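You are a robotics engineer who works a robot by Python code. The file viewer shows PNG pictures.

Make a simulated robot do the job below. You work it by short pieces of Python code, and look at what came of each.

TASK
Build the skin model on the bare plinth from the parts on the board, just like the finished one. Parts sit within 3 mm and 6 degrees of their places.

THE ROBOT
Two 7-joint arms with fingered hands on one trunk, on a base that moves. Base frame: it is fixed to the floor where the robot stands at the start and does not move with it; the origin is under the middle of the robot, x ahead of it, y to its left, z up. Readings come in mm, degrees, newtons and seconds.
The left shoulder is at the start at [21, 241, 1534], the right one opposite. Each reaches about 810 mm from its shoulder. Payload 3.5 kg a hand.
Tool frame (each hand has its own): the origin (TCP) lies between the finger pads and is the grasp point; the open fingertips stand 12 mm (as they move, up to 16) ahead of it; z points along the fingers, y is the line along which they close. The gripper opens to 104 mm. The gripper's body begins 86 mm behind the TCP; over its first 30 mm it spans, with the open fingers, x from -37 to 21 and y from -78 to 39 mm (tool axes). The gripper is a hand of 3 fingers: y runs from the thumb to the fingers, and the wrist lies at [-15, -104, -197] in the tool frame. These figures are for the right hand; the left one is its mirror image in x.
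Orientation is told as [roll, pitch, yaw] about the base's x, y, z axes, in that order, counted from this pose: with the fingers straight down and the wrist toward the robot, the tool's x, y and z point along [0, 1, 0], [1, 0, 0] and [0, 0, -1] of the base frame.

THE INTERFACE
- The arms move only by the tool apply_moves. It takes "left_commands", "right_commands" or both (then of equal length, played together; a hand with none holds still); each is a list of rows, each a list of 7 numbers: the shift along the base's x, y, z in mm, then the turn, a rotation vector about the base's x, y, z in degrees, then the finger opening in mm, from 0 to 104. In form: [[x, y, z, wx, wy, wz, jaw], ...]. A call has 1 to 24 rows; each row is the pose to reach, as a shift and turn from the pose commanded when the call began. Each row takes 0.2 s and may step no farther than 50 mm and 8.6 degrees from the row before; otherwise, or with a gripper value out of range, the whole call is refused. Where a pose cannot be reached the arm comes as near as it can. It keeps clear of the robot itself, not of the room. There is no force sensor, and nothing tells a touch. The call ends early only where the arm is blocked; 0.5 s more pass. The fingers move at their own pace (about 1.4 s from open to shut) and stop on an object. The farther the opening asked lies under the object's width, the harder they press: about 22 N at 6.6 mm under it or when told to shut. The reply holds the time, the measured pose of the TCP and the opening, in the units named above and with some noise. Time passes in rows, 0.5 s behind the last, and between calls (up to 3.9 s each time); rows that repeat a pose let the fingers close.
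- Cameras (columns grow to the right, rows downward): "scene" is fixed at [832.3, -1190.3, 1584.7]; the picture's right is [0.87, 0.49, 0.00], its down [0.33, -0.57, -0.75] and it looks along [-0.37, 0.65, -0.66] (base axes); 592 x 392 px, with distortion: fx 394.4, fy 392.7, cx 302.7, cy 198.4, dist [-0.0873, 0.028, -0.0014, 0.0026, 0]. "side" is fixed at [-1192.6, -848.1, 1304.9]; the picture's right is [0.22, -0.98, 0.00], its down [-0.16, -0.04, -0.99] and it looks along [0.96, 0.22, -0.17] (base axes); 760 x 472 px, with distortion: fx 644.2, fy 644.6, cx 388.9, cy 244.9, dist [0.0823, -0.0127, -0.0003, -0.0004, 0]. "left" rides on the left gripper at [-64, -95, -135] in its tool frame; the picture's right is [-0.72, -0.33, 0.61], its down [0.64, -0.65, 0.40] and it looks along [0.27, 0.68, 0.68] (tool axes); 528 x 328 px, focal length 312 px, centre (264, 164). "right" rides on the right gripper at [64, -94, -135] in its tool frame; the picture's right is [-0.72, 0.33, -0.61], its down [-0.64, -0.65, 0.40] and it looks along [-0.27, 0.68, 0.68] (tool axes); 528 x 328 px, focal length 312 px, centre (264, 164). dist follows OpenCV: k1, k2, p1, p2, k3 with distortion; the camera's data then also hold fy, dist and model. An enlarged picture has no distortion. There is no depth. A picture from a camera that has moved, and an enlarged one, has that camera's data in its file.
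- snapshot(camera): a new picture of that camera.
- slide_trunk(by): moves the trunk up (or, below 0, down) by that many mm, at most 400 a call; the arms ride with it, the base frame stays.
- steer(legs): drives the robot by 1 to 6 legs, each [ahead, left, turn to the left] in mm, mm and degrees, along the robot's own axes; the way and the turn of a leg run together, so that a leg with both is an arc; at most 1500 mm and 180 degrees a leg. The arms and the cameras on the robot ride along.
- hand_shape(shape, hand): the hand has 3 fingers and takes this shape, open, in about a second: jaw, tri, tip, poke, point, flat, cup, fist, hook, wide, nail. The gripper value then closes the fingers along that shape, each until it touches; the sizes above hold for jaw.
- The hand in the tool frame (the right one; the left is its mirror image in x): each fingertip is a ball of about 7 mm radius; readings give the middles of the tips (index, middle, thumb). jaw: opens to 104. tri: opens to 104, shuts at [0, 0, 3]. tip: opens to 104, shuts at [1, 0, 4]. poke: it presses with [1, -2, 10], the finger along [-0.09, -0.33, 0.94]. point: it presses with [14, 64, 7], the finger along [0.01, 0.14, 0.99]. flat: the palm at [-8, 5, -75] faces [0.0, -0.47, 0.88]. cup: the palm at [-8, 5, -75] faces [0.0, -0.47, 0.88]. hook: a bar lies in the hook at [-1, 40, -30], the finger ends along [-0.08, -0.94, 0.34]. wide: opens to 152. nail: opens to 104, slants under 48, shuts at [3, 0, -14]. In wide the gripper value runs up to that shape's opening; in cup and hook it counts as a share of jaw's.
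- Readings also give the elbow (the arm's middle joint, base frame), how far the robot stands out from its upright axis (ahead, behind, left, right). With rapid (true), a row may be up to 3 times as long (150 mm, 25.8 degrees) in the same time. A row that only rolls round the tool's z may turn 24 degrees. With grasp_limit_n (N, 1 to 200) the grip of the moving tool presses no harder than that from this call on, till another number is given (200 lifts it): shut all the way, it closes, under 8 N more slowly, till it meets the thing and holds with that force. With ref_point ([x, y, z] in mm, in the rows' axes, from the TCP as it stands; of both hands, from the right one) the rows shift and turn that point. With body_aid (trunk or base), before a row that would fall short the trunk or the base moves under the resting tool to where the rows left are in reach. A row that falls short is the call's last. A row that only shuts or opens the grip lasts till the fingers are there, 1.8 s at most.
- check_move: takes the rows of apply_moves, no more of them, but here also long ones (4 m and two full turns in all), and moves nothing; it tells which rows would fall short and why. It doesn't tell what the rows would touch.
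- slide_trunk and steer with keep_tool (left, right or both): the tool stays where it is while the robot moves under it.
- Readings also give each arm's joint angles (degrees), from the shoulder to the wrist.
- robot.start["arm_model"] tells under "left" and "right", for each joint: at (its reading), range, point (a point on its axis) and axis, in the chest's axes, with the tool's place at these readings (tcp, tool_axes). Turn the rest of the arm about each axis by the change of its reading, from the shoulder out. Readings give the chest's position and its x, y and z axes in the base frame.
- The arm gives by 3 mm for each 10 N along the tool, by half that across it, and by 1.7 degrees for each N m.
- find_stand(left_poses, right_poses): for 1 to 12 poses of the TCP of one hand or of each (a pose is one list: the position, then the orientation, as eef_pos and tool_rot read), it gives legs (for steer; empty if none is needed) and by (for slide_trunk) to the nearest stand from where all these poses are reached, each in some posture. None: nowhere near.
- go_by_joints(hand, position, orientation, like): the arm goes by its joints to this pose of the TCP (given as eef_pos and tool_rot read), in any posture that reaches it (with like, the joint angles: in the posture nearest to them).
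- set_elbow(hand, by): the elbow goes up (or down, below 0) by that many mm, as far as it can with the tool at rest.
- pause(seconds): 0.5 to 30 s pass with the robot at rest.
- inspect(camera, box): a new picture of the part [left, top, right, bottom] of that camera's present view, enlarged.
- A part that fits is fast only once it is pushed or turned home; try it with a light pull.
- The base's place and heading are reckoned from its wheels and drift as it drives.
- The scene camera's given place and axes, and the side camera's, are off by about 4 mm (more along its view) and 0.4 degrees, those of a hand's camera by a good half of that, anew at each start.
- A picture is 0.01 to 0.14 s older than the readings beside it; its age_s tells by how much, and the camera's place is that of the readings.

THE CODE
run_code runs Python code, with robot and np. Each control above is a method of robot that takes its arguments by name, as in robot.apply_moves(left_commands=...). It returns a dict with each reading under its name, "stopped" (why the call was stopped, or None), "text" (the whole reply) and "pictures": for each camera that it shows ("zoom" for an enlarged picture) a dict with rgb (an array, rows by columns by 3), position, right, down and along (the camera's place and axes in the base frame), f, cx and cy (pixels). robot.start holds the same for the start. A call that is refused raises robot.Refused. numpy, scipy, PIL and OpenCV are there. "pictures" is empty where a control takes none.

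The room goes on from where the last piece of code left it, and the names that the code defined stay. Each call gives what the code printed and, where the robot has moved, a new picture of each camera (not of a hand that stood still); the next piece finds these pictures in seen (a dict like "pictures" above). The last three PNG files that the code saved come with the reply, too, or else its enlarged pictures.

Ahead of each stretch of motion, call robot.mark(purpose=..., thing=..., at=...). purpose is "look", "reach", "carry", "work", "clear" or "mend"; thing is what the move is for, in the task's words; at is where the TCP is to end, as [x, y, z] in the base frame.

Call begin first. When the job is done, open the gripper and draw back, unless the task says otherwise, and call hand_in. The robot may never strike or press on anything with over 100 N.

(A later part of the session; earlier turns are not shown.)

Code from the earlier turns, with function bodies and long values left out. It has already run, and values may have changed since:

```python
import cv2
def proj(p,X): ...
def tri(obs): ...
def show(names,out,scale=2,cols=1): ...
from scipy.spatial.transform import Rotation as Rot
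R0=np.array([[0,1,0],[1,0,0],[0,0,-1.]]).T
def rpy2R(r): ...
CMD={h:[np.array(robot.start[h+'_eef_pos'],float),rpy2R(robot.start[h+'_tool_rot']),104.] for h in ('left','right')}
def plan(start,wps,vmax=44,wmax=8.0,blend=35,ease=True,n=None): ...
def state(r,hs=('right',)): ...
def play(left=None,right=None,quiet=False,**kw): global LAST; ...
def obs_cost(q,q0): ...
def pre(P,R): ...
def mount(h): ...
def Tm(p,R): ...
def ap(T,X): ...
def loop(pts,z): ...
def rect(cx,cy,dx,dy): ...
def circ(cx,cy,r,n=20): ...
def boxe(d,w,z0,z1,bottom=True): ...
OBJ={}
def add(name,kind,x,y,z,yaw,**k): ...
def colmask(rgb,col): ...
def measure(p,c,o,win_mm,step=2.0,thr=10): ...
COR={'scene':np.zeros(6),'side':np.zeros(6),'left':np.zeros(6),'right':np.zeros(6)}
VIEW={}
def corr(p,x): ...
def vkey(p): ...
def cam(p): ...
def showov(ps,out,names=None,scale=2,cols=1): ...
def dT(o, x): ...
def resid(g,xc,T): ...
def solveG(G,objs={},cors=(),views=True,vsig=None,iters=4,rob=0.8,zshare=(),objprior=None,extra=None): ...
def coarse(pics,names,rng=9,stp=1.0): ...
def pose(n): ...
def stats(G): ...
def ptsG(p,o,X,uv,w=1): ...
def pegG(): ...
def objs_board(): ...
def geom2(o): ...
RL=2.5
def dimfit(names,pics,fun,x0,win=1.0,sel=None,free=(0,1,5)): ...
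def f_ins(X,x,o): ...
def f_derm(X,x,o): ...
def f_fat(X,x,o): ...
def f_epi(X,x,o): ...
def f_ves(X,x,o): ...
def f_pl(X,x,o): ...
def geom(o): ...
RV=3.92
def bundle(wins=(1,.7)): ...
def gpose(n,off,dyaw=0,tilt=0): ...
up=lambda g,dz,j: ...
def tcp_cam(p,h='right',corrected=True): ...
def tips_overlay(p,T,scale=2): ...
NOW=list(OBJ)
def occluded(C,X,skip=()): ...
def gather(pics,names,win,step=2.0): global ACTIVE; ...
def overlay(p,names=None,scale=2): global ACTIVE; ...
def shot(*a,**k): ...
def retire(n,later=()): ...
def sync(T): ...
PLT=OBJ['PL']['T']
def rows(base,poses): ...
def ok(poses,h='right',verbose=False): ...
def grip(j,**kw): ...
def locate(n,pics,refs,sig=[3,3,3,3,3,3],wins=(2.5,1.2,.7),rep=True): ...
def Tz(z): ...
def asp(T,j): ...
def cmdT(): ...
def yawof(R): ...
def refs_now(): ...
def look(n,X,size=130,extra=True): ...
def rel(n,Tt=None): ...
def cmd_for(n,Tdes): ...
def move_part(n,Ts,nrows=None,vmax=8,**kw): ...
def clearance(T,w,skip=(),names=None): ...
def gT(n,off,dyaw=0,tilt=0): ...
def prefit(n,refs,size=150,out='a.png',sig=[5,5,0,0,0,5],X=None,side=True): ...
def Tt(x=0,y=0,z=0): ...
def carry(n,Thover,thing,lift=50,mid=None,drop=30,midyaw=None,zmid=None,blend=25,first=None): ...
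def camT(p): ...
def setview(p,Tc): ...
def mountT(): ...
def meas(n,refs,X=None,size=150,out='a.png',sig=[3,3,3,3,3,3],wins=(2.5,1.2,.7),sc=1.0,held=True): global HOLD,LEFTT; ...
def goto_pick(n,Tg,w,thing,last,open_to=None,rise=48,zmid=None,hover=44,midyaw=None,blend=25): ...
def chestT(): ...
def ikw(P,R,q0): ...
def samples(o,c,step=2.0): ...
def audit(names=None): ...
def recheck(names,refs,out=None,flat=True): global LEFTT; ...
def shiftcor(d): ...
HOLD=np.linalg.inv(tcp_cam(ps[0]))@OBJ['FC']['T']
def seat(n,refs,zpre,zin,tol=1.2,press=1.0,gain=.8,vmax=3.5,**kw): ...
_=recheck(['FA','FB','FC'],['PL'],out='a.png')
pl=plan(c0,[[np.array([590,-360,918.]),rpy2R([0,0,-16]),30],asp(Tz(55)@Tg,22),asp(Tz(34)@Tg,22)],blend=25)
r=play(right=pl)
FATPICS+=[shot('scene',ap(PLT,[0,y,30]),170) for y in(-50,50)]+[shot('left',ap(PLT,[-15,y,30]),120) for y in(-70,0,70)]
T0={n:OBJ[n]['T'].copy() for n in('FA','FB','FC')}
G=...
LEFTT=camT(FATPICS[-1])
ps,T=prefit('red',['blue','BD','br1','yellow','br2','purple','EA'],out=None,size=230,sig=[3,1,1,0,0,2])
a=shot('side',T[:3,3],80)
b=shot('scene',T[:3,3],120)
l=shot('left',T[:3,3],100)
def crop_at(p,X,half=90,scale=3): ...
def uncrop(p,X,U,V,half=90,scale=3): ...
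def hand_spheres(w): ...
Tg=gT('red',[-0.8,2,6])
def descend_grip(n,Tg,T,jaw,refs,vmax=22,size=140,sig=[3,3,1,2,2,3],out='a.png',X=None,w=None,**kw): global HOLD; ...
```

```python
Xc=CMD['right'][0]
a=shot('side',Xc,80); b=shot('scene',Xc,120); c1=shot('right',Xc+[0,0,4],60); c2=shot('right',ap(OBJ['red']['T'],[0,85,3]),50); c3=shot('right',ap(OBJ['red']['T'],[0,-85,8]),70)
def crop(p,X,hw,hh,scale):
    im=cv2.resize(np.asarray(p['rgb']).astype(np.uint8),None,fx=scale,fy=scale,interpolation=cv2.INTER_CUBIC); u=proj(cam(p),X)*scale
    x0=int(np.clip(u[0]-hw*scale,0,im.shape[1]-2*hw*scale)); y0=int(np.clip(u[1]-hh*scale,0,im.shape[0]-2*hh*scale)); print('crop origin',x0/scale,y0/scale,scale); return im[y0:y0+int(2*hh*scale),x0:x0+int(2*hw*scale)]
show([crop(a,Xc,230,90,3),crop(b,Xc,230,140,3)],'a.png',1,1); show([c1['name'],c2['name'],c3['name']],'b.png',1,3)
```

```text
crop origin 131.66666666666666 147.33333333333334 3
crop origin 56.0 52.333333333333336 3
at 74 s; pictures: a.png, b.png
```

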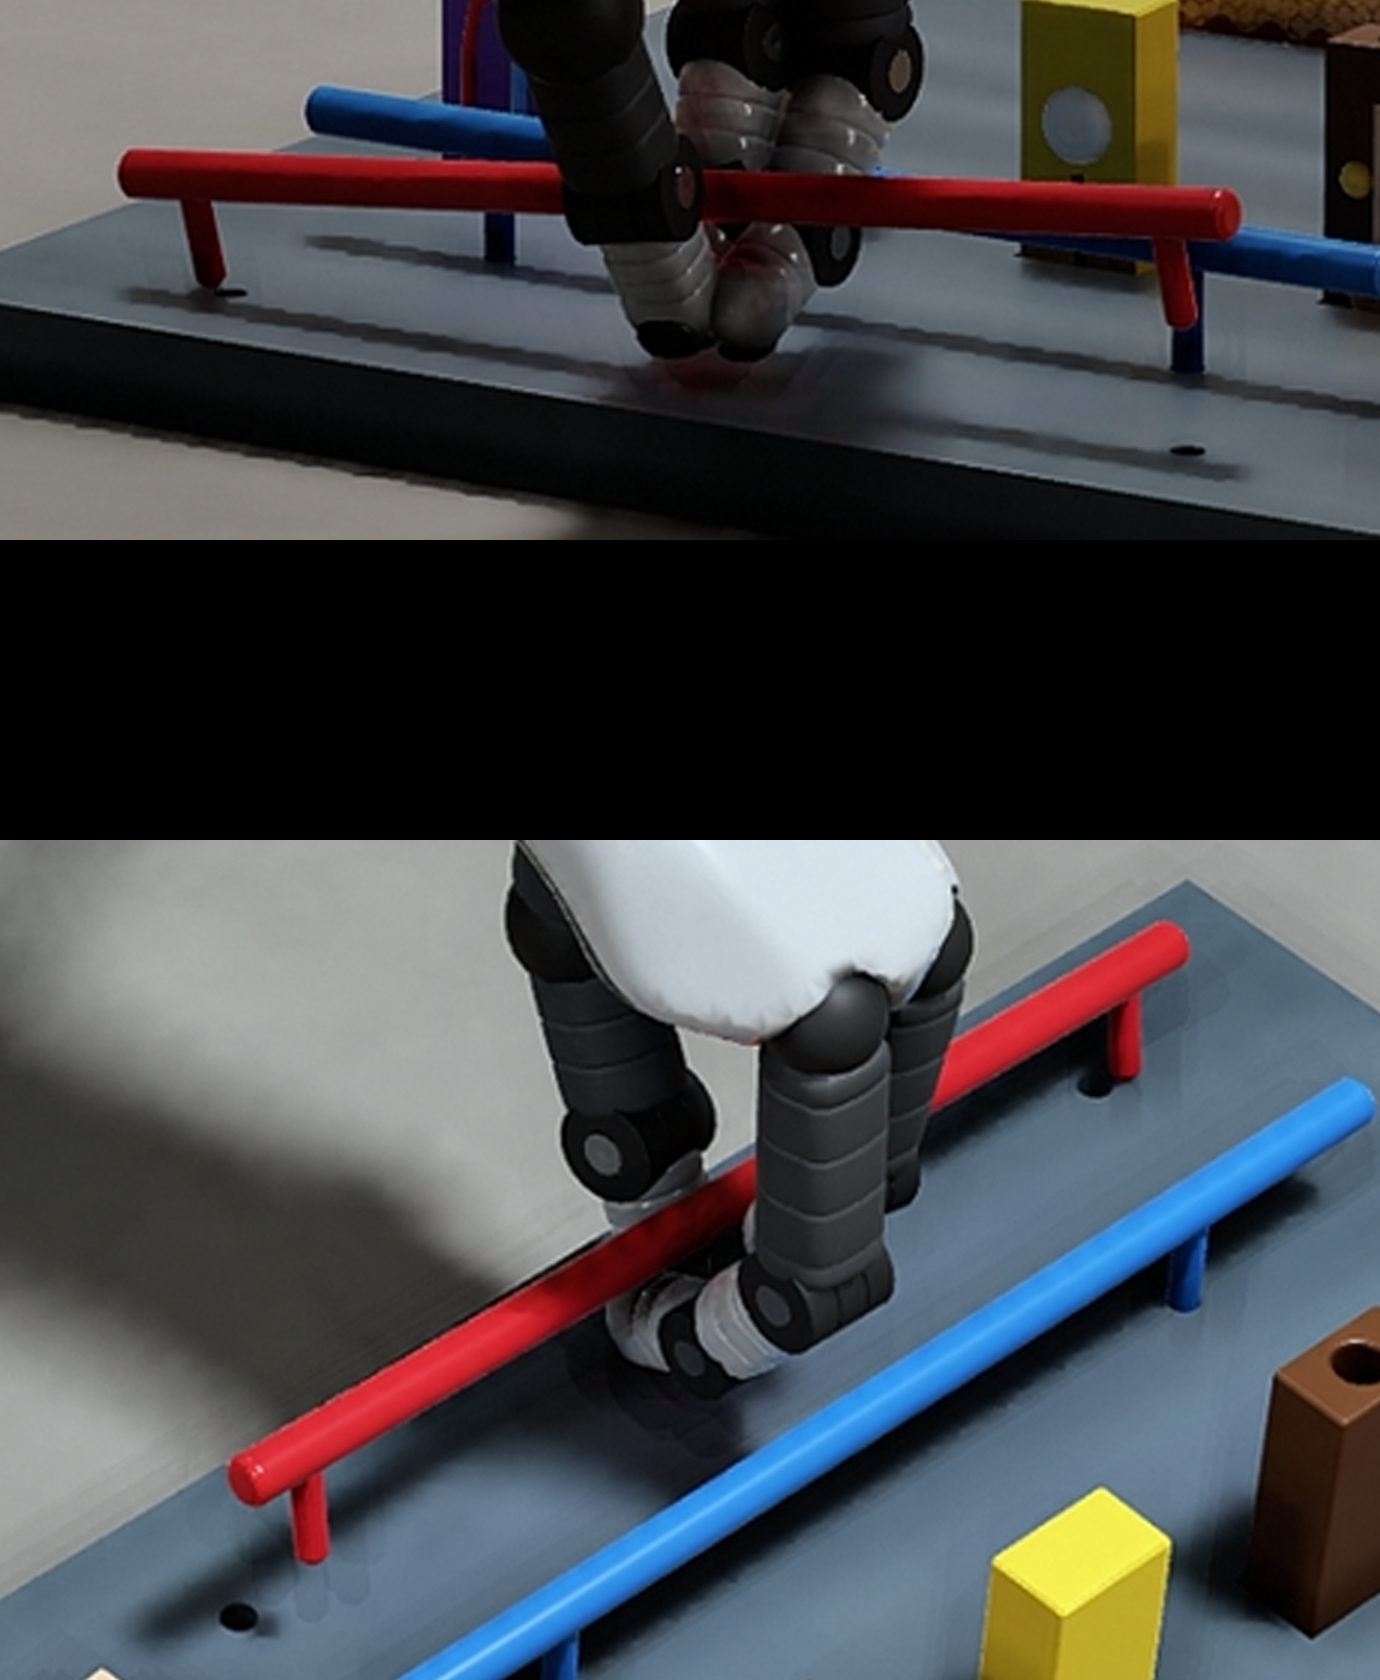

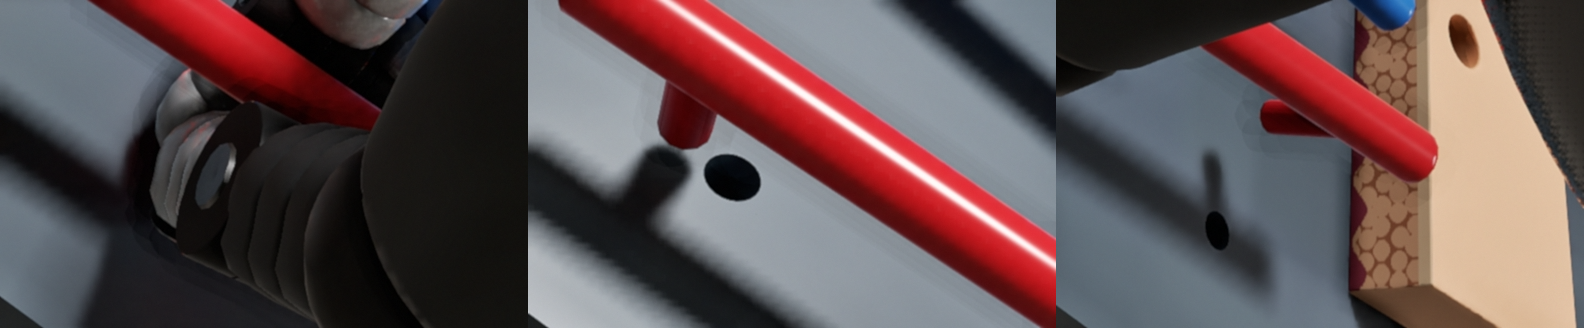

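```python
A_=lambda U,V:(cam(a),131.667+U/3,147.333+V/3); B_=lambda U,V:(cam(b),56+U/3,52.333+(V-840)/3)
BDT=OBJ['BD']['T']; RED0=[OBJ[k]['T'] for k in OBJ if k.startswith('red@')][-1].copy(); Ri=np.linalg.inv(RED0)
pts={}
for nm,s_,c_ in(('endL',(128,172),(1174,940)),('endR',(1226,215),(247,1480)),('tipL',(211,283),(1126,1072)),('tipR',(1182,323),(313,1555)),('holeL',(230,292),(1096,1085)),('holeR',(1188,451),(238,1617))):
    X,e=tri([A_(*s_),B_(*c_)]); pts[nm]=X; print(nm,ap(Ri,X),e)
def ves_from(eL,eR,tip):
    y=(eL-eR)/np.linalg.norm(eL-eR); c=(eL+eR)/2; z=c-tip; z-=y*(z@y); L=np.linalg.norm(z); z/=L
    return Tm(c,np.array([np.cross(y,z),y,z]).T),L
Tr,L=ves_from(pts['endL'],pts['endR'],(pts['tipL']+pts['tipR'])/2); print('leg length',L,np.linalg.norm(pts['endL']-pts['endR']))
OBJ['red']['T']=Tr; OBJ['red']['L']=16.5; geom(OBJ['red'])
f=robot.snapshot(camera='right')['pictures']['right']; f.update(cam='right',name='rfull',objs=list(NOW)); VIEW[vkey(f)]=np.zeros(6)
c4=shot('right',ap(RED0,[50,70,10]),150); ps=[a,b,c2,c3,c4,f]
for win in(3,1.5): solveG(gather([c4,f],['blue','purple','br1','EA','EB','BD'],win),rob=1.5)
locate('red',ps,['blue','purple','br1','EA','EB','BD'],[2,2,2,1,5,1],wins=(1.5,.8,.6))
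D=Ri@OBJ['red']['T']; print(D[:3,3],Rot.from_matrix(D[:3,:3]).as_euler('xyz',degrees=True)); T=tcp_cam(f); print('tcp',ap(Ri,T[:3,3]),'rod in hand',ap(np.linalg.inv(T),OBJ['red']['T'][:3,3]))
for k in('left','right','scene','side'):
    p={'left':l,'right':f,'scene':b,'side':a}[k]; print(k,np.array([p['right'],p['down'],p['along']]).T@COR[k][:3])
show([overlay(p,['red'],1) for p in(b,c2,c3)],'a.png',1,3)
```

```text
endL [ -2.45 106.52   8.3 ] [0.15 0.15]
endR [  5.69 -91.95  25.91] [0.42 0.42]
tipL [ 1.87 93.52 -9.19] [0.22 0.22]
tipR [  9.22 -82.33   6.87] [0.37 0.37]
holeL [ 0.32 88.58 -9.83] [0.01 0.01]
holeR [ -0.11 -88.5  -10.  ] [0.01 0.01]
leg length 18.754944747329915 199.41185897510027
{'z156': '255:0.47', 'z157': '234:0.15', 'z159': '55:0.16', 'z160': '53:0.08', 'z161': '81:0.06', 'rfull': '171:0.19'}
red [ 534.79 -486.3   859.52   -5.6   -11.18  -16.42] +- [0.05 0.11 0.04 0.18 0.57 0.06]
[ 1.63  6.47 16.81] [ -5.6  -11.18   3.93]
tcp [-1.23  3.12  5.53] rod in hand [  3.36   2.88 -11.27]
left [-1.91  4.25  1.05]
right [-1.18 -0.26 -0.65]
scene [ 2.86  0.55 -0.58]
side [-0.38 -2.49  1.6 ]
at 74 s; pictures: a.png
```

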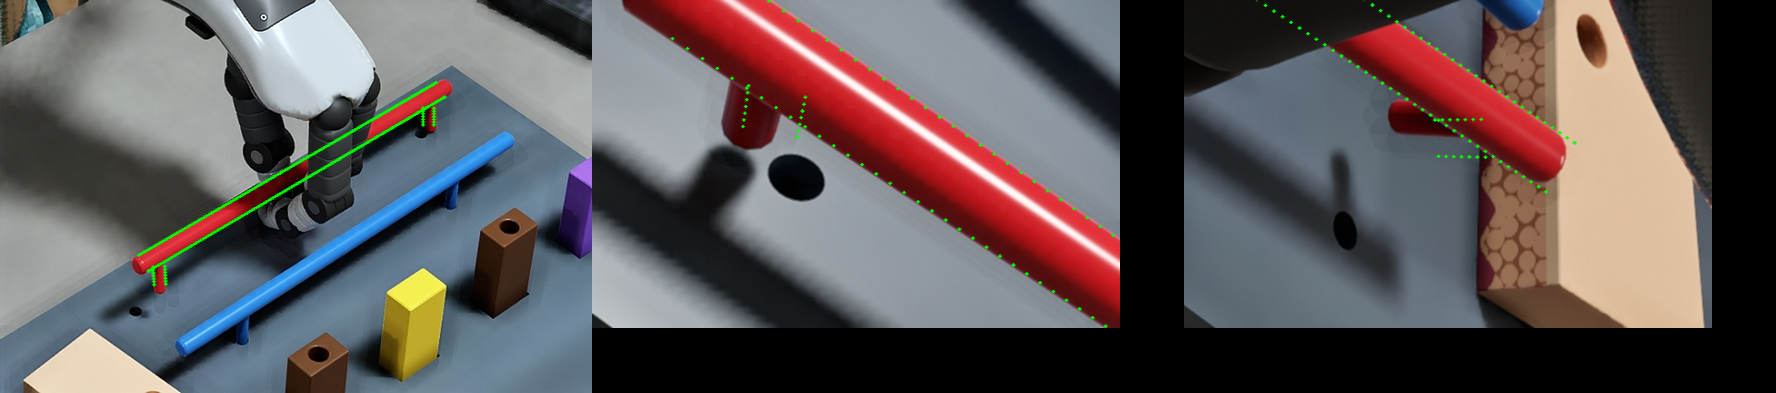

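```python
def geom2(o):
    if o['kind']=='ves':
        o['Cy']=[((0,-98,0),(0,98,0),RV)]+[((0,s*o['leg'],-o['L']),(0,s*o['leg'],-5),RL) for s in(-1,1)]
OBJ['red']['T']=Tr.copy(); OBJ['red']['L']=17; geom(OBJ['red'])
robot.mark(purpose='mend',thing='red vessel, loose in the fingers',at=CMD['right'][0].tolist())
c0=CMD['right']; bx=RED0[:3,0]
r=play(right=[[c0[0]+bx*1.0,c0[1],3.5],[c0[0]+bx*2.5,c0[1],7],[c0[0]+bx*2.5,c0[1],7]]); print(r['right_fingertips'])
Xc=CMD['right'][0]; a=shot('side',Xc,80); b=shot('scene',Xc,120)
show([crop(a,Xc,230,70,3),crop(b,Xc,230,140,3)[:,:]],'a.png',1,1)
```

```text
right pos [531.9, -492.0, 848.7] rpy [0.1, 0.0, -20.5] grip 7.6 q [-43.9, 22.0, 14.2, 122.3, -7.6, -57.9, 64.0] | off [-1.31 -0.16 -0.  ] t 75.1
[[6.3, 10.0, 3.1], [-11.2, 9.6, 3.6], [-0.1, -10.7, 2.9]]
crop origin 131.66666666666666 167.66666666666666 3
crop origin 56.0 52.333333333333336 3
at 75 s; pictures: scene, right, side, a.png
```

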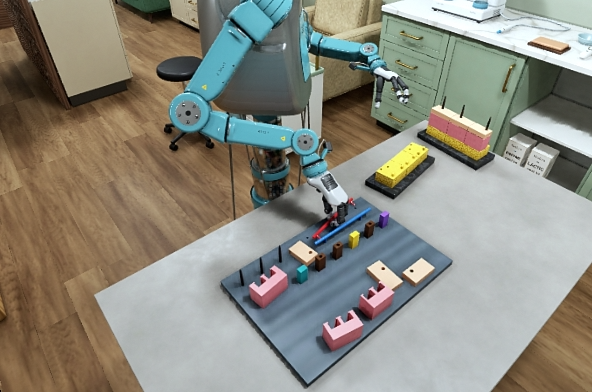

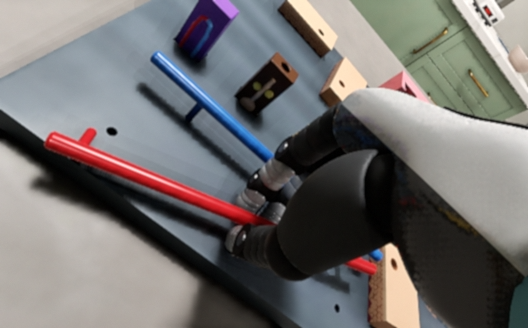

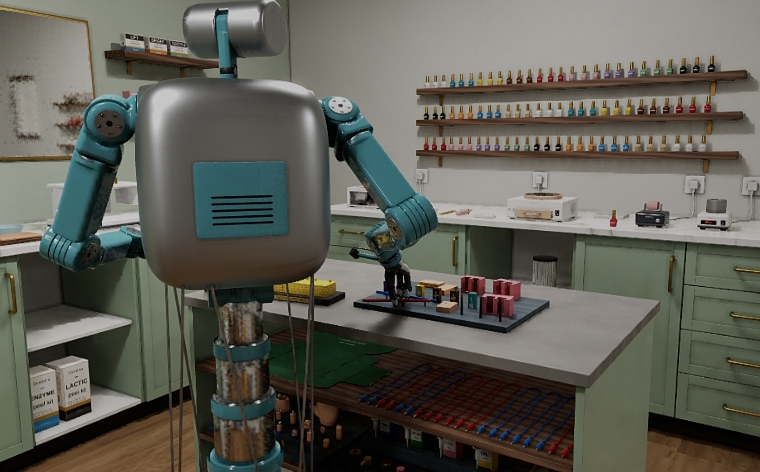

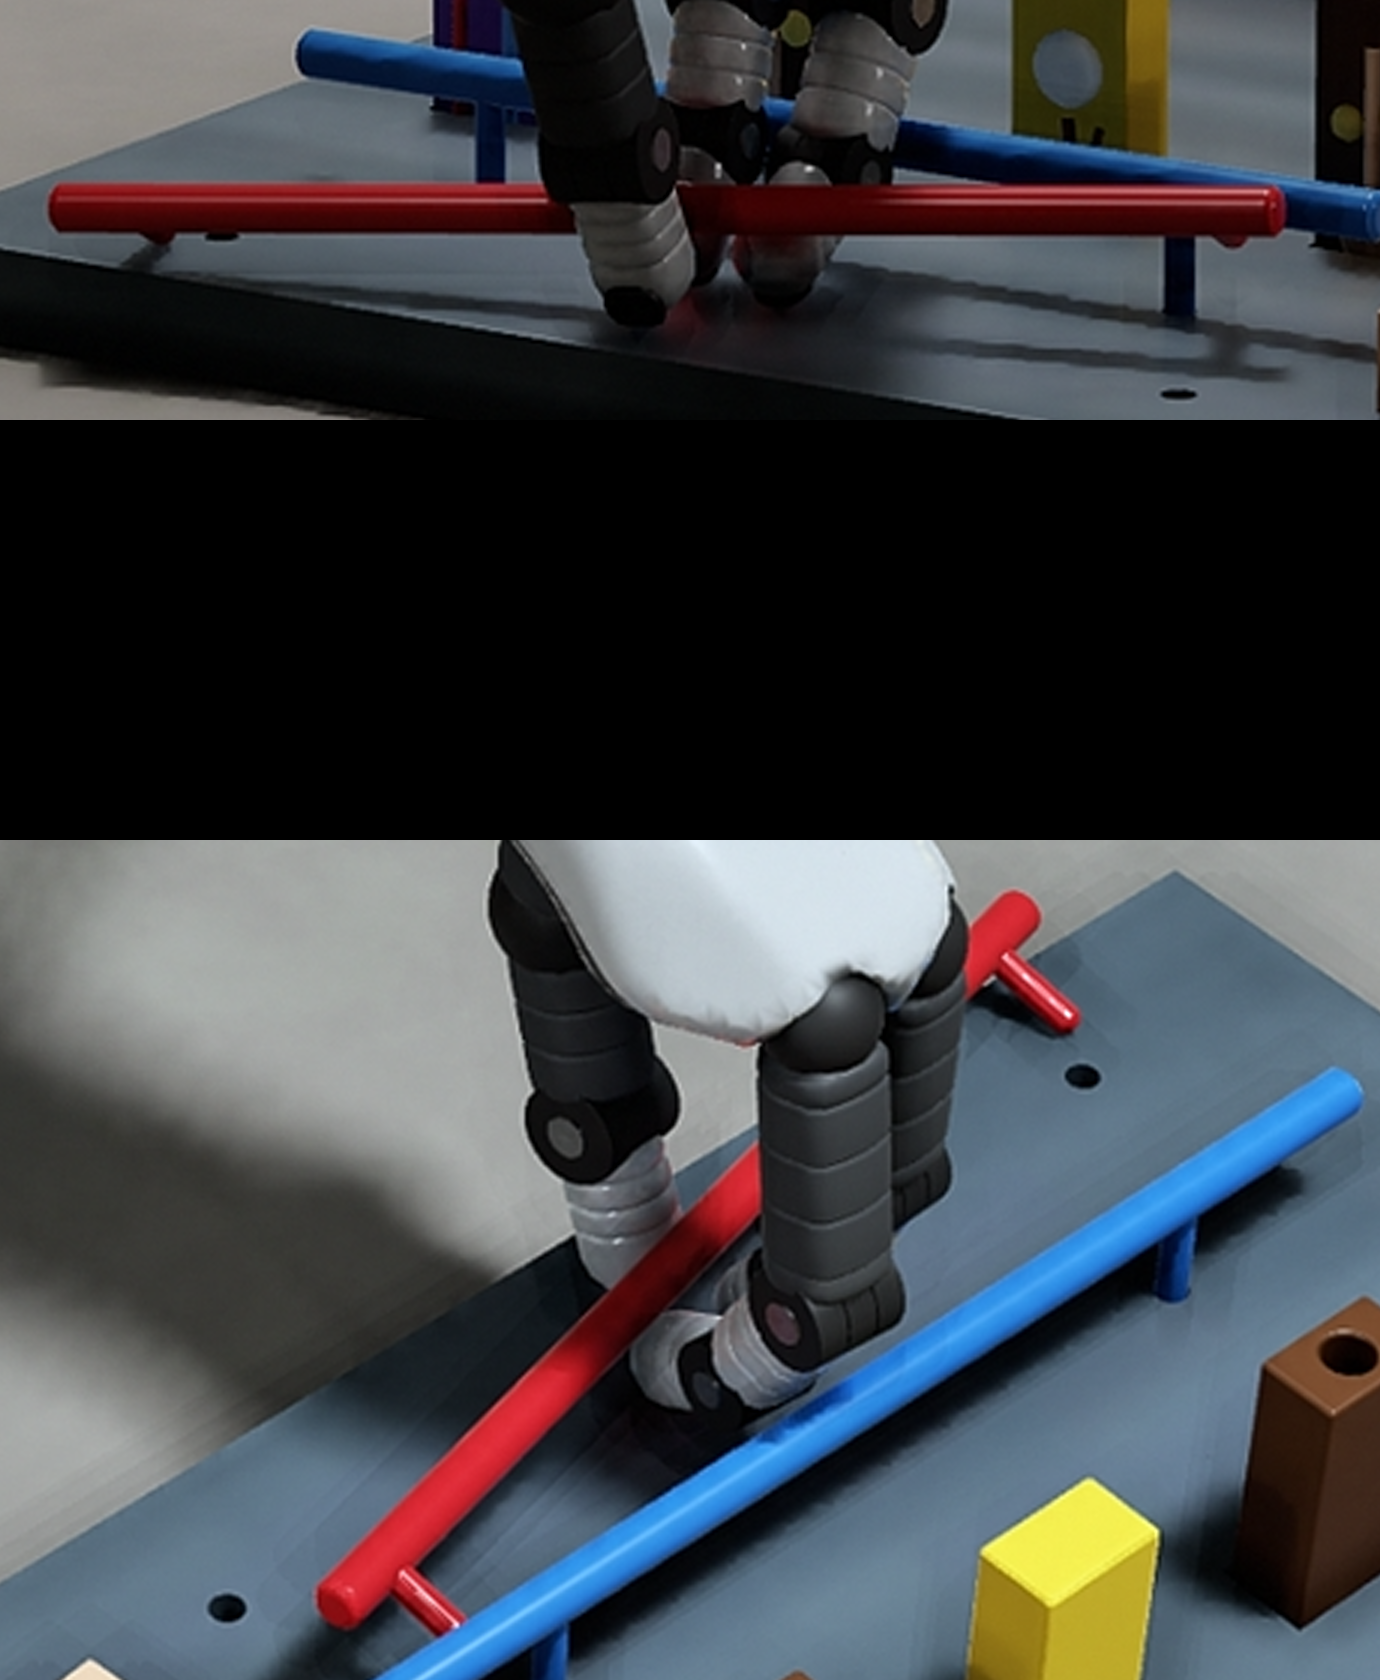

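```python
A_=lambda U,V:(cam(a),131.667+U/3,167.667+V/3); B_=lambda U,V:(cam(b),56+U/3,52.333+(V-840)/3)
for nm,s_,c_ in(('endL',(58,208),(1020,908)),('endR',(1271,211),(340,1605)),('tipL',(160,233),(1072,1022))):
    X,e=tri([A_(*s_),B_(*c_)]); pts[nm]=X; print(nm,ap(Ri,X),e)
Tr,L=ves_from(pts['endL'],pts['endR'],pts['tipL']); print(L)
OBJ['red']['T']=Tr.copy()
def rfull():
    f=robot.snapshot(camera='right')['pictures']['right']; f.update(cam='right',name='rfull',objs=list(NOW)); return f
f=rfull(); c2=shot('right',ap(Tr,[0,75,-5]),90); c4=shot('right',ap(RED0,[60,70,10]),150); c1=shot('right',ap(Tr,[0,5,0]),60); ps=[a,b,c2,c4,f]
for win in(3,1.5): solveG(gather([c4,f],['blue','purple','br1','EA','EB','BD'],win),rob=1.5)
locate('red',ps,['blue','purple','br1','EA','EB','BD'],[1,1,1,.5,5,.5],wins=(1.2,.8,.6))
D=Ri@OBJ['red']['T']; print(D[:3,3],Rot.from_matrix(D[:3,:3]).as_euler('yxz',degrees=True)); T=tcp_cam(f); print('tcp',ap(Ri,T[:3,3]))
Hh=np.linalg.inv(T)@OBJ['red']['T']; u=Hh[:3,1]; 
for x in(6.3,-0.1,-11.2): print('rod axis at tool x',x,Hh[:3,3]+u*(x-Hh[0,3])/u[0])
show([overlay(p,['red'],1) for p in(b,c2)]+[tips_overlay(c1,T,1)],'a.png',1,3)
```

```text
endL [-27.35 101.14  -0.77] [0.21 0.21]
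endR [ 25.93 -89.9   13.13] [0.15 0.15]
tipL [-8.44 94.52 -8.19] [0.13 0.13]
18.376021772231937
{'z162': '253:0.08', 'z163': '193:0.16', 'z164': '110:0.06', 'z165': '14:0.05', 'rfull': '180:0.17'}
red [ 532.2  -486.43  848.83   -9.84  -65.26    4.17] +- [0.04 0.06 0.03 0.06 0.62 0.05]
[-0.75  5.44  6.12] [-65.58  -4.1   15.57]
tcp [0.69 2.42 5.68]
rod axis at tool x 6.3 [ 6.3  -2.36 -0.19]
rod axis at tool x -0.1 [-0.1  -0.56 -0.68]
rod axis at tool x -11.2 [-11.2    2.56  -1.52]
at 75 s; pictures: a.png
```

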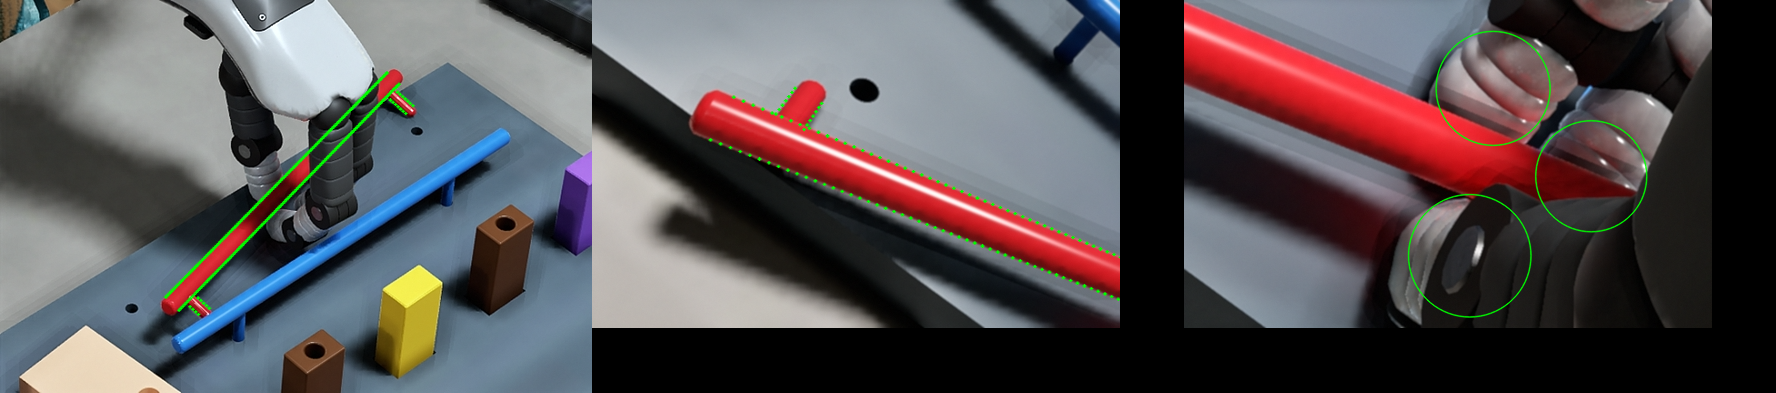

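```python
print('board front edge',ap(Ri@OBJ['BD']['T'],[[-158,236,0],[-158,0,0]]),'blue',ap(Ri,OBJ['blue']['T'][:3,3]))
c0=CMD['right']; p1=c0[0]-bx*8-[0,0,0.6]
r=play(right=[[c0[0]-bx*2,c0[1],7],[c0[0]-bx*5,c0[1],7],[p1,c0[1],7],[p1,c0[1],10.5],[p1,c0[1],14]],quiet=True)
r=play(right=plan(CMD['right'],[[p1+[0,0,36],c0[1],14]],vmax=20))
r=robot.hand_shape(shape='nail',hand='right'); LAST=r; CMD['right'][2]=104; state(r); print(r['right_fingertips'])
Xc=ap(RED0,[-8,5,0]); a=shot('side',Xc,80); b=shot('scene',Xc,120)
show([crop(a,Xc,230,70,2),crop(b,Xc,230,140,2)],'a.png',1,2)
```

```text
board front edge [[ -24.72  135.58  -10.03]
 [ -25.02 -100.42  -10.03]] blue [42.21 -0.01 10.16]
right pos [523.9, -489.7, 885.1] rpy [0.1, 0.0, -20.5] grip 15.2 q [-47.3, 22.3, 16.9, 130.4, -5.3, -62.9, 62.8] | off [-1.81 -0.64  1.  ] t 77.6
right pos [524.2, -489.6, 884.9] rpy [0.1, -0.1, -20.5] grip 91.1 q [-47.2, 22.3, 16.9, 130.3, -5.3, -62.9, 62.8] | off [-1.51 -0.54  0.8 ] t 78.5
[[0.8, 57.8, 1.5], [-8.3, -3.8, -45.8], [-0.1, -58.2, 3.2]]
crop origin 131.5 167.5 2
crop origin 56.0 52.5 2
at 79 s; pictures: scene, right, side, a.png
```

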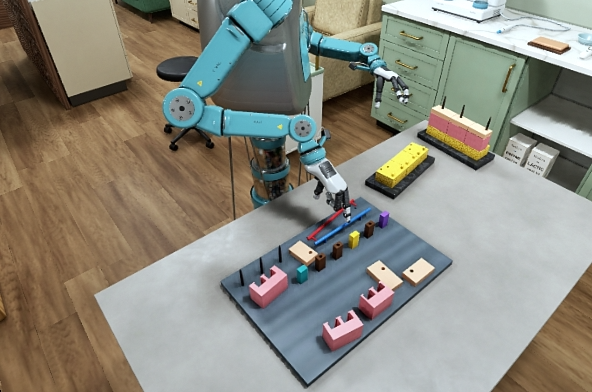

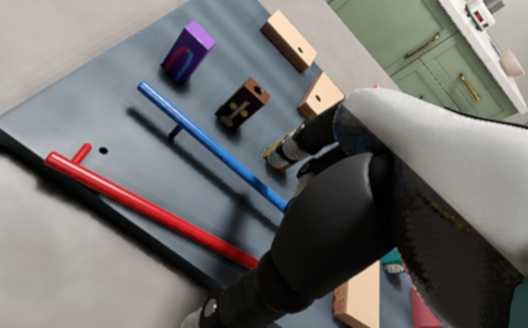

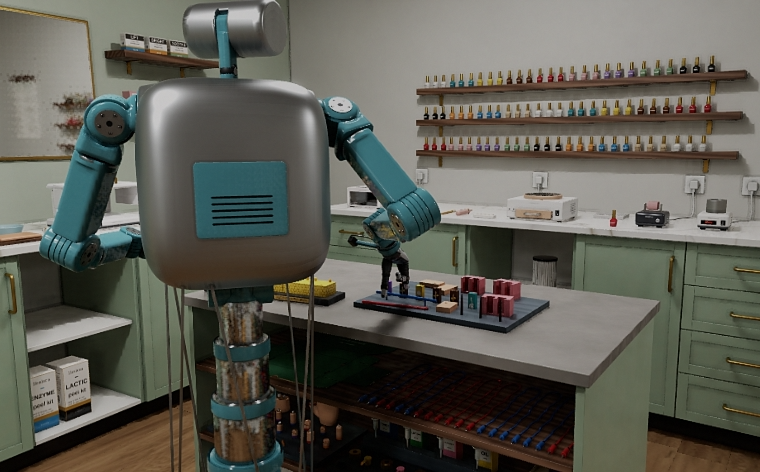

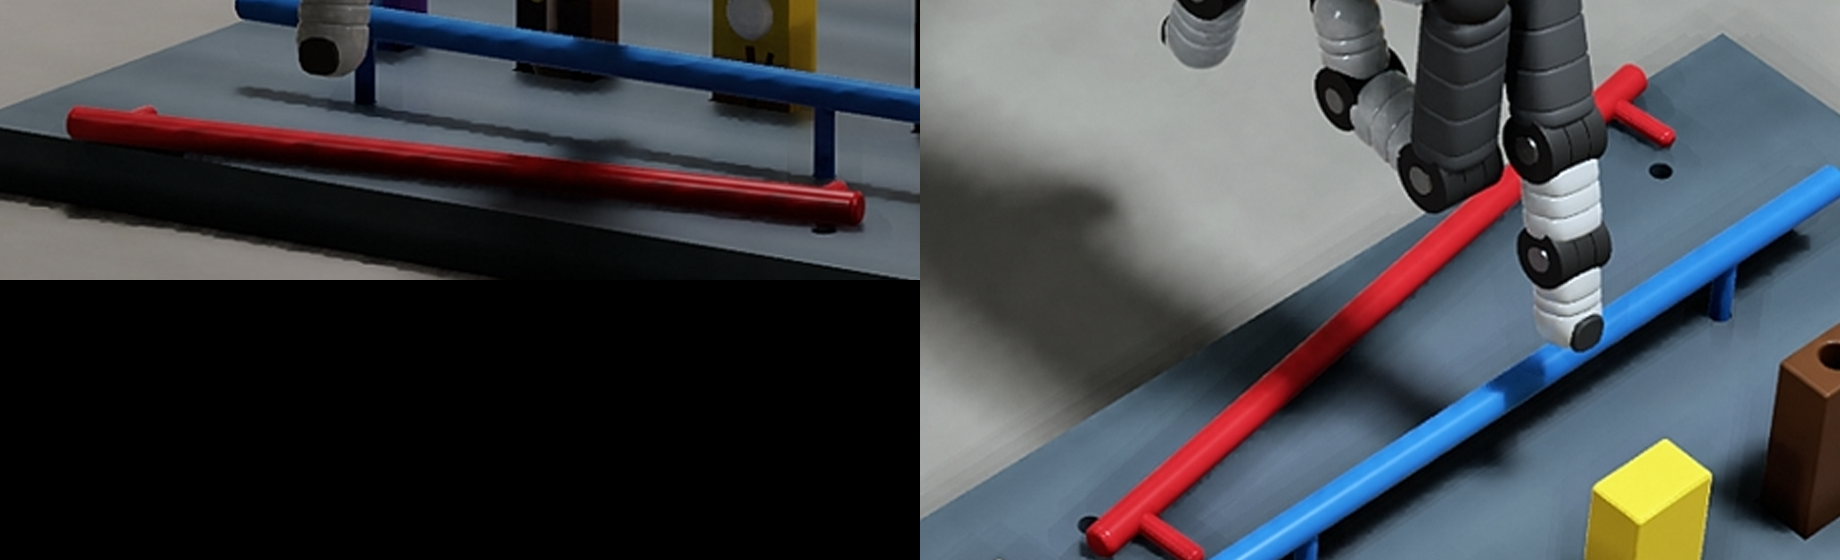

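```python
A_=lambda U,V:(cam(a),131.5+U/2,167.5+V/2); B_=lambda U,V:(cam(b),56+(U-920)/2,52.5+V/2)
for nm,s_,c_ in(('endL',(73,122),(1632,77)),('endR',(856,208),(1101,541)),('tipL',(148,112),(1667,138))):
    X,e=tri([A_(*s_),B_(*c_)]); pts[nm]=X; print(nm,ap(Ri,X),e)
OBJ['red']['T'],L=ves_from(pts['endL'],pts['endR'],pts['tipL']); Tr=OBJ['red']['T']
f=rfull(); c2=shot('right',ap(Tr,[0,75,-5]),90); c4=shot('right',ap(RED0,[60,70,10]),150); ps=[a,b,c2,c4,f]
BREF=['blue','purple','br1','EA','EB','BD']
for win in(3,1.5): solveG(gather([c4,f],BREF,win),rob=1.5)
locate('red',ps,BREF,[1,1,1,.5,5,.5],wins=(1.2,.8,.6))
D=Ri@OBJ['red']['T']; print(D[:3,3],Rot.from_matrix(D[:3,:3]).as_euler('yxz',degrees=True)); T=tcp_cam(f); print('tcp-cmd',T[:3,3]-CMD['right'][0])
Tr=OBJ['red']['T']; yr=np.degrees(np.arctan2(Tr[1,1],Tr[0,1]))-90; print(yr)
Rg=rpy2R([0,0,yr]); Ph=Tr[:3,3]-Rg@[3,0,0]; Ph[2]=pose('BD')[2]+32
robot.mark(purpose='mend',thing='red vessel, lying on the board',at=[Ph[0],Ph[1],834.])
pl=plan(CMD['right'],[[Ph+[0,0,12],Rg,18],[Ph,Rg,18]],vmax=5,blend=0)
r=play(right=pl+[pl[-1]]); print(r['right_fingertips'])
f=rfull(); c4=shot('right',ap(RED0,[60,70,10]),150); c1=shot('right',CMD['right'][0]+[0,0,8],70)
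for win in(3,1.5,.8): solveG(gather([c4,f],BREF+['red'],win),rob=1.5)
T=tcp_cam(f); a=shot('side',T[:3,3],80); b=shot('scene',T[:3,3],120); print('tcp-cmd',T[:3,3]-CMD['right'][0])
Xn=T[:3,3]+[0,0,5]
show([crop_at(a,Xn),crop_at(b,Xn),tips_overlay(c1,T,1.5)],'a.png',1,3)
```

```text
endL [-24.72 103.78  -5.77] [0.27 0.27]
endR [  7.92 -92.18  -5.83] [0.02 0.02]
tipL [-4.89 95.56 -6.67] [0.45 0.45]
{'z167': '206:0.11', 'z168': '240:0.19', 'z169': '112:0.06', 'z170': '9:0.01', 'rfull': '154:0.23'}
red [ 525.2  -483.6   836.79    1.59  -85.56  -12.61] +- [0.04 0.07 0.04 0.12 0.62 0.03]
[-8.29  5.67 -5.93] [-85.56   0.12   9.33]
tcp-cmd [-0.51  1.67 -1.07]
-11.026297634604305
right pos [524.9, -485.4, 865.9] rpy [0.0, -0.1, -11.2] grip 19.9 q [-49.3, 25.6, 15.4, 126.0, -3.5, -53.2, 59.0] | off [0.27 1.14 1.22] t 83.8
[[3.7, 14.4, -13.8], [-8.4, -4.4, -47.7], [2.3, -19.2, -14.7]]
tcp-cmd [-0.46  1.99 -0.4 ]
at 84 s; pictures: scene, right, side
```

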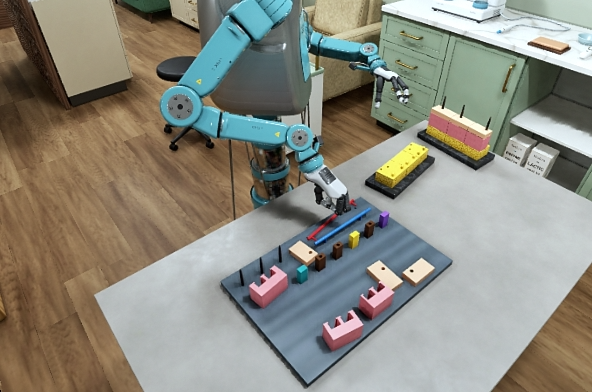

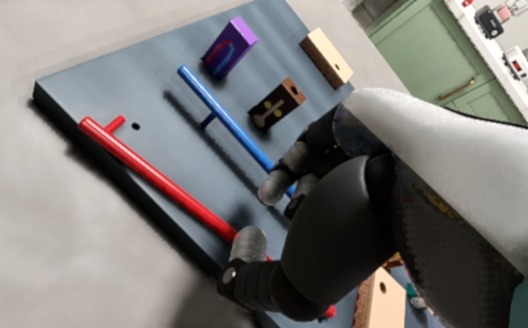

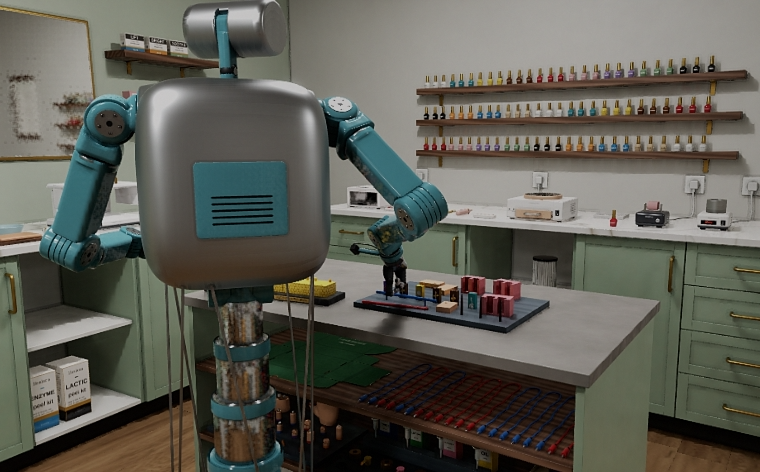

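```python
Xn=T[:3,3]+[0,0,12]
show([crop_at(a,Xn),crop_at(b,Xn),tips_overlay(c1,T,1.5)],'nail.png',1,3)
```

```text
at 84 s; pictures: none, as the robot has not moved
```

View /workdir/runs/start0/nail.png

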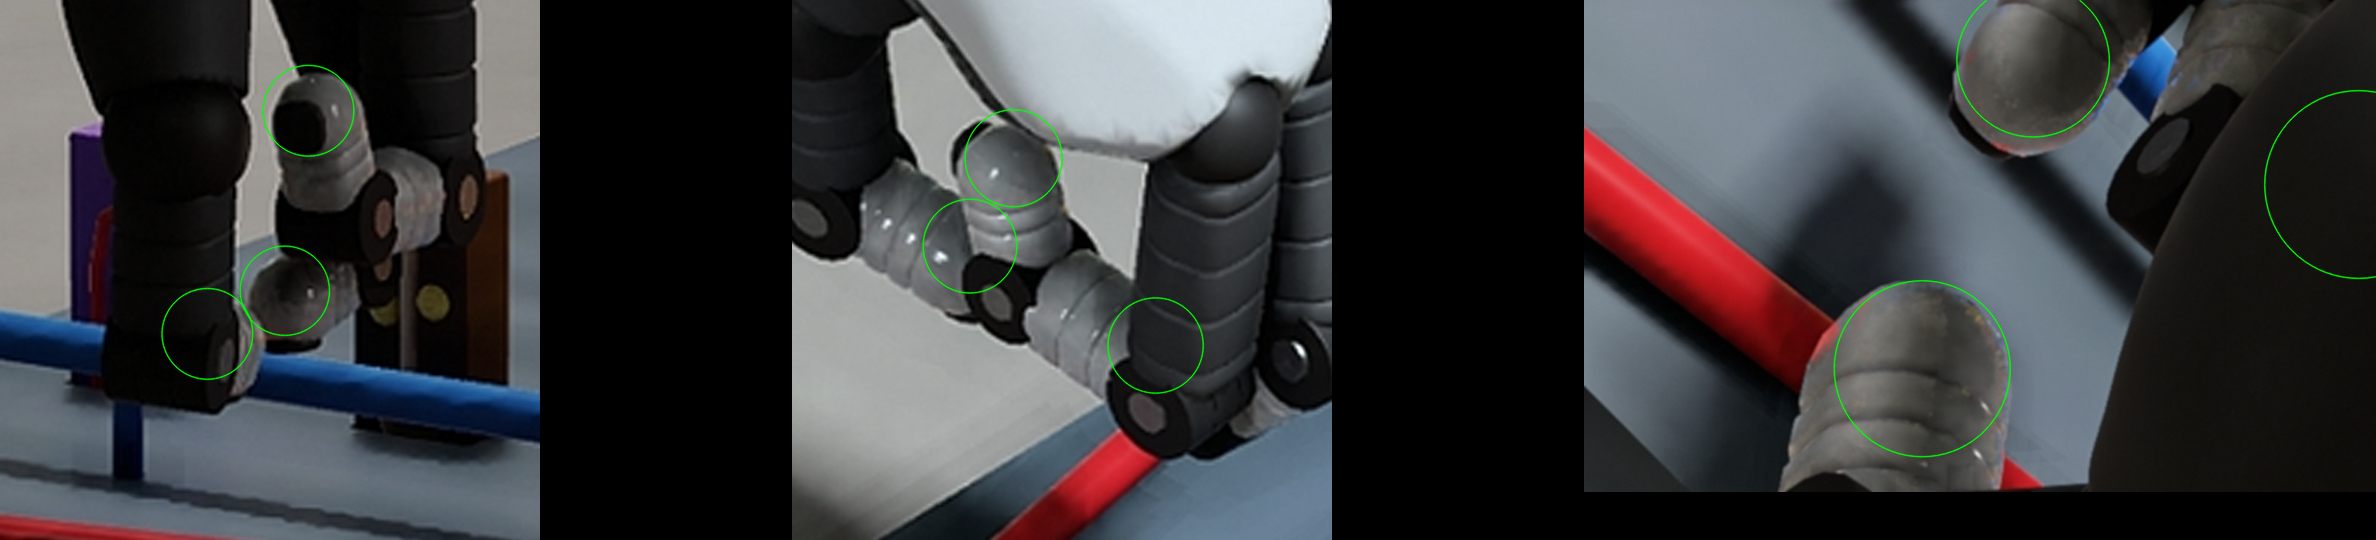

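```python
Tr=OBJ['red']['T']; ZB=pose('BD')[2]
Pg=Tr[:3,3]-Rg@[-2.0,0,0]; Pg[2]=ZB+14.3; Tg=Tm(Pg,Rg); print(clearance(Tg,15),clearance(Tz(8)@Tg,15))
Tc=Tg@np.linalg.inv(T)@cmdT()
r=play(right=plan(CMD['right'],[asp(Tz(40)@Tc,18)],vmax=20),quiet=True)
r=robot.hand_shape(shape='jaw',hand='right'); LAST=r; CMD['right'][2]=104
r=play(right=[asp(Tz(40)@Tc,15)]+plan(asp(Tz(40)@Tc,15),[asp(Tz(3)@Tc,15)],vmax=18)); print(r['right_fingertips'])
def handpose(refs,X,size=150):
    f=rfull(); c=shot('right',X,size)
    for win in(3,1.5,.8): G=gather([c,f],refs,win); solveG(G,rob=1.5)
    stats(G); T=tcp_cam(f); print('tcp-cmd',T[:3,3]-CMD['right'][0]); return T
T=handpose(BREF+['red'],ap(RED0,[30,70,10]),170); print('tcp-want',(T[:3,3]-Pg)@Rg)
a=shot('side',T[:3,3],80); b=shot('scene',T[:3,3],120); c1=shot('right',T[:3,3]-[0,0,8],60)
show([crop_at(a,T[:3,3]-[0,0,10]),crop_at(b,T[:3,3]-[0,0,10]),c1['rgb']],'a.png',1,3)
```

```text
{'red': 2.9, 'blue': 3.9, 'BD': 0.1} {'red': 6.6, 'blue': 7.9, 'BD': 8.1}
right pos [525.4, -483.0, 849.7] rpy [0.0, -0.2, -10.8] grip 15.7 q [-47.3, 25.2, 13.5, 122.9, -5.0, -51.5, 59.2] | off [-0.65  0.62 -0.68] t 88.7
[[6.2, 14.3, 4.3], [-10.7, 14.5, 4.3], [0.4, -16.2, 3.6]]
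{'z175': '422:0.15', 'rfull': '732:0.27'}
tcp-cmd [ 0.09  3.04 -0.61]
tcp-want [ 1.14  0.35 -2.79]
at 89 s; pictures: scene, right, side, a.png
```

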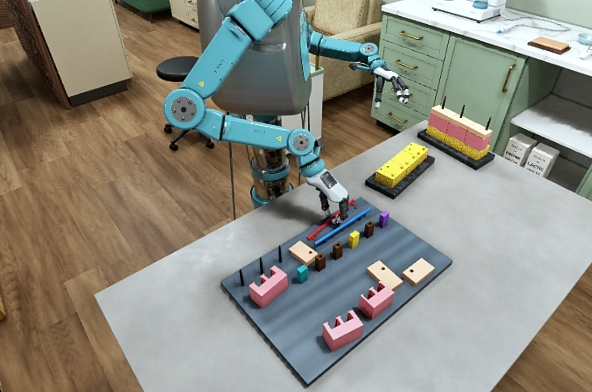

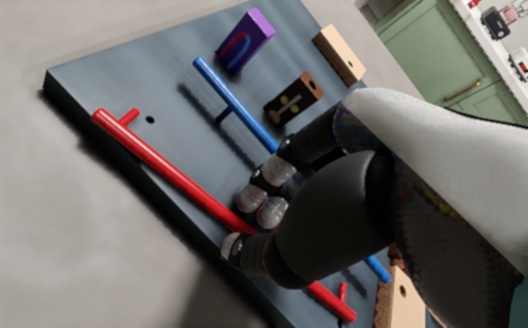

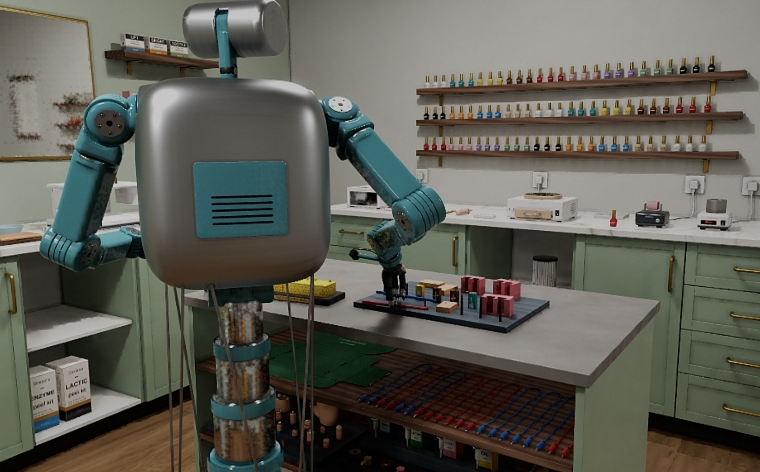

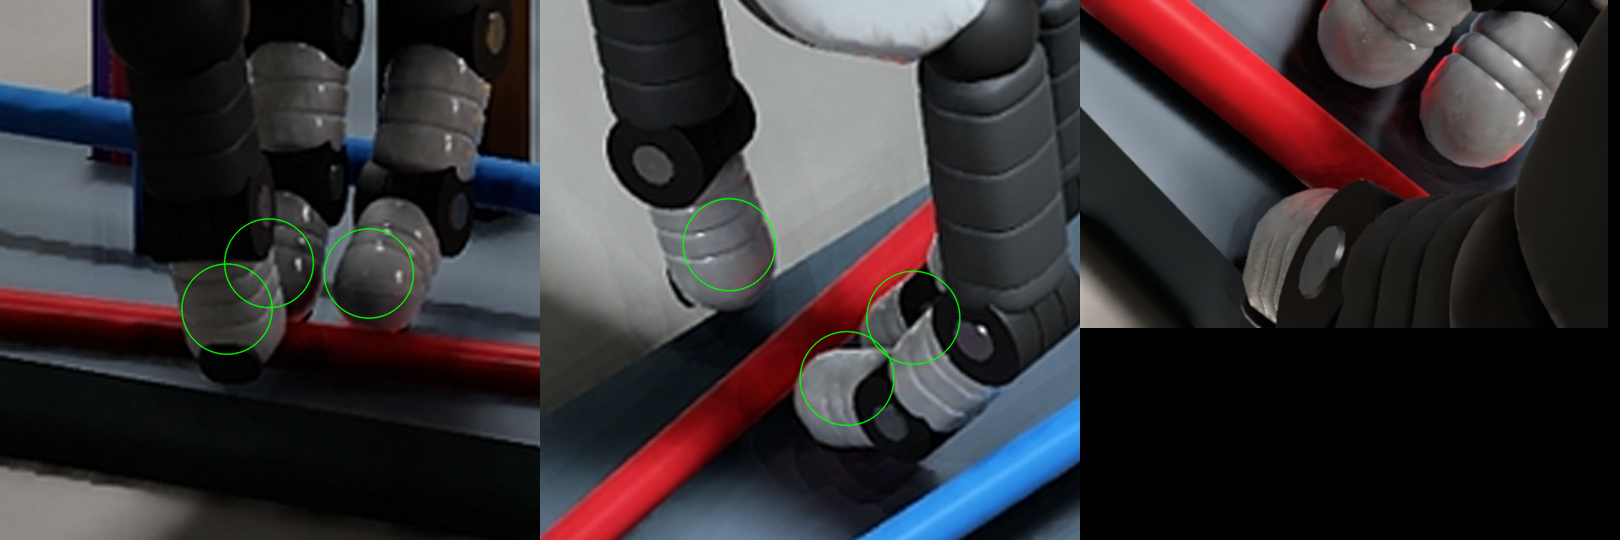

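```python
Tc=Tz(-0.4)@Tg@np.linalg.inv(T)@cmdT()
r=play(right=[asp(Tc,15),asp(Tc,15),asp(Tc,0)],grasp_limit_n=4); print(r['right_fingertips'])
T=handpose(BREF,ap(RED0,[30,70,10]),170); 
Tr=OBJ['red']['T']; ps=[shot('side',Tr[:3,3],80),shot('scene',Tr[:3,3],120),shot('right',ap(Tr,[0,70,-5]),100),rfull()]
locate('red',ps,BREF,[2,1,2,1,5,2],wins=(2.5,1.2,.6)); HOLD=np.linalg.inv(T)@OBJ['red']['T']; print('hold',HOLD[:3,3],Rot.from_matrix(R0@HOLD[:3,:3]).as_euler('yxz',degrees=True))
if abs(HOLD[2,3]-10)<2.5:
    r=play(right=[asp(Tz(z)@Tc,0) for z in(4,12,20)]); print(r['right_fingertips'])
    T=handpose(BREF,ap(RED0,[30,70,10]),170); OBJ['red']['T']=T@HOLD; Tr=OBJ['red']['T']
    ps=[shot('side',Tr[:3,3],80),shot('scene',Tr[:3,3],120),shot('right',ap(Tr,[0,70,-5]),100),rfull()]
    locate('red',ps,BREF,[2,1,2,2,5,2],wins=(3,1.2,.6)); HOLD=np.linalg.inv(T)@OBJ['red']['T']; print('hold',HOLD[:3,3],Rot.from_matrix(R0@HOLD[:3,:3]).as_euler('yxz',degrees=True))
show([overlay(p,['red'],1) for p in ps[:3]],'a.png',0.8,3)
```

```text
right pos [527.4, -484.3, 848.1] rpy [-0.2, 0.0, -11.3] grip 0.2 q [-46.9, 25.1, 13.5, 122.5, -4.9, -51.9, 59.2] | off [1.92 0.38 0.92] t 90.5
[[7.2, 5.3, 5.1], [-10.8, 6.8, 4.2], [-0.4, -10.2, 2.4]]
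{'z179': '342:0.15', 'rfull': '612:0.27'}
tcp-cmd [0.61 2.49 1.19]
{'z180': '195:0.14', 'z181': '192:0.14', 'z182': '111:0.05', 'rfull': '162:0.18'}
red [ 523.78 -483.18  836.79    4.81  -89.14  -15.77] +- [0.05 0.09 0.04 0.13 0.65 0.03]
hold [-1.39 -2.06 11.59] [-89.2    0.27   0.26]
right pos [526.3, -484.5, 865.5] rpy [-0.3, 0.3, -11.3] grip 0.2 q [-48.4, 25.9, 15.0, 126.3, -3.1, -54.8, 58.7] | off [ 0.82  0.18 -1.68] t 91.6
[[6.1, 2.8, 3.5], [-10.5, 3.5, 3.1], [-0.3, -8.0, 1.7]]
{'z183': '268:0.13', 'rfull': '675:0.28'}
tcp-cmd [ 0.19  3.26 -1.13]
{'z185': '84:0.09', 'z186': '46:0.01', 'rfull': '101:0.19'}
red [ 523.01 -480.58  852.14   -4.8   -89.19   -4.79] +- [0.06 0.17 0.1  0.44 2.56 0.04]
hold [ 0.36 -2.72 13.93] [-89.4    0.18   1.63]
at 92 s; pictures: scene, right, side, a.png
```

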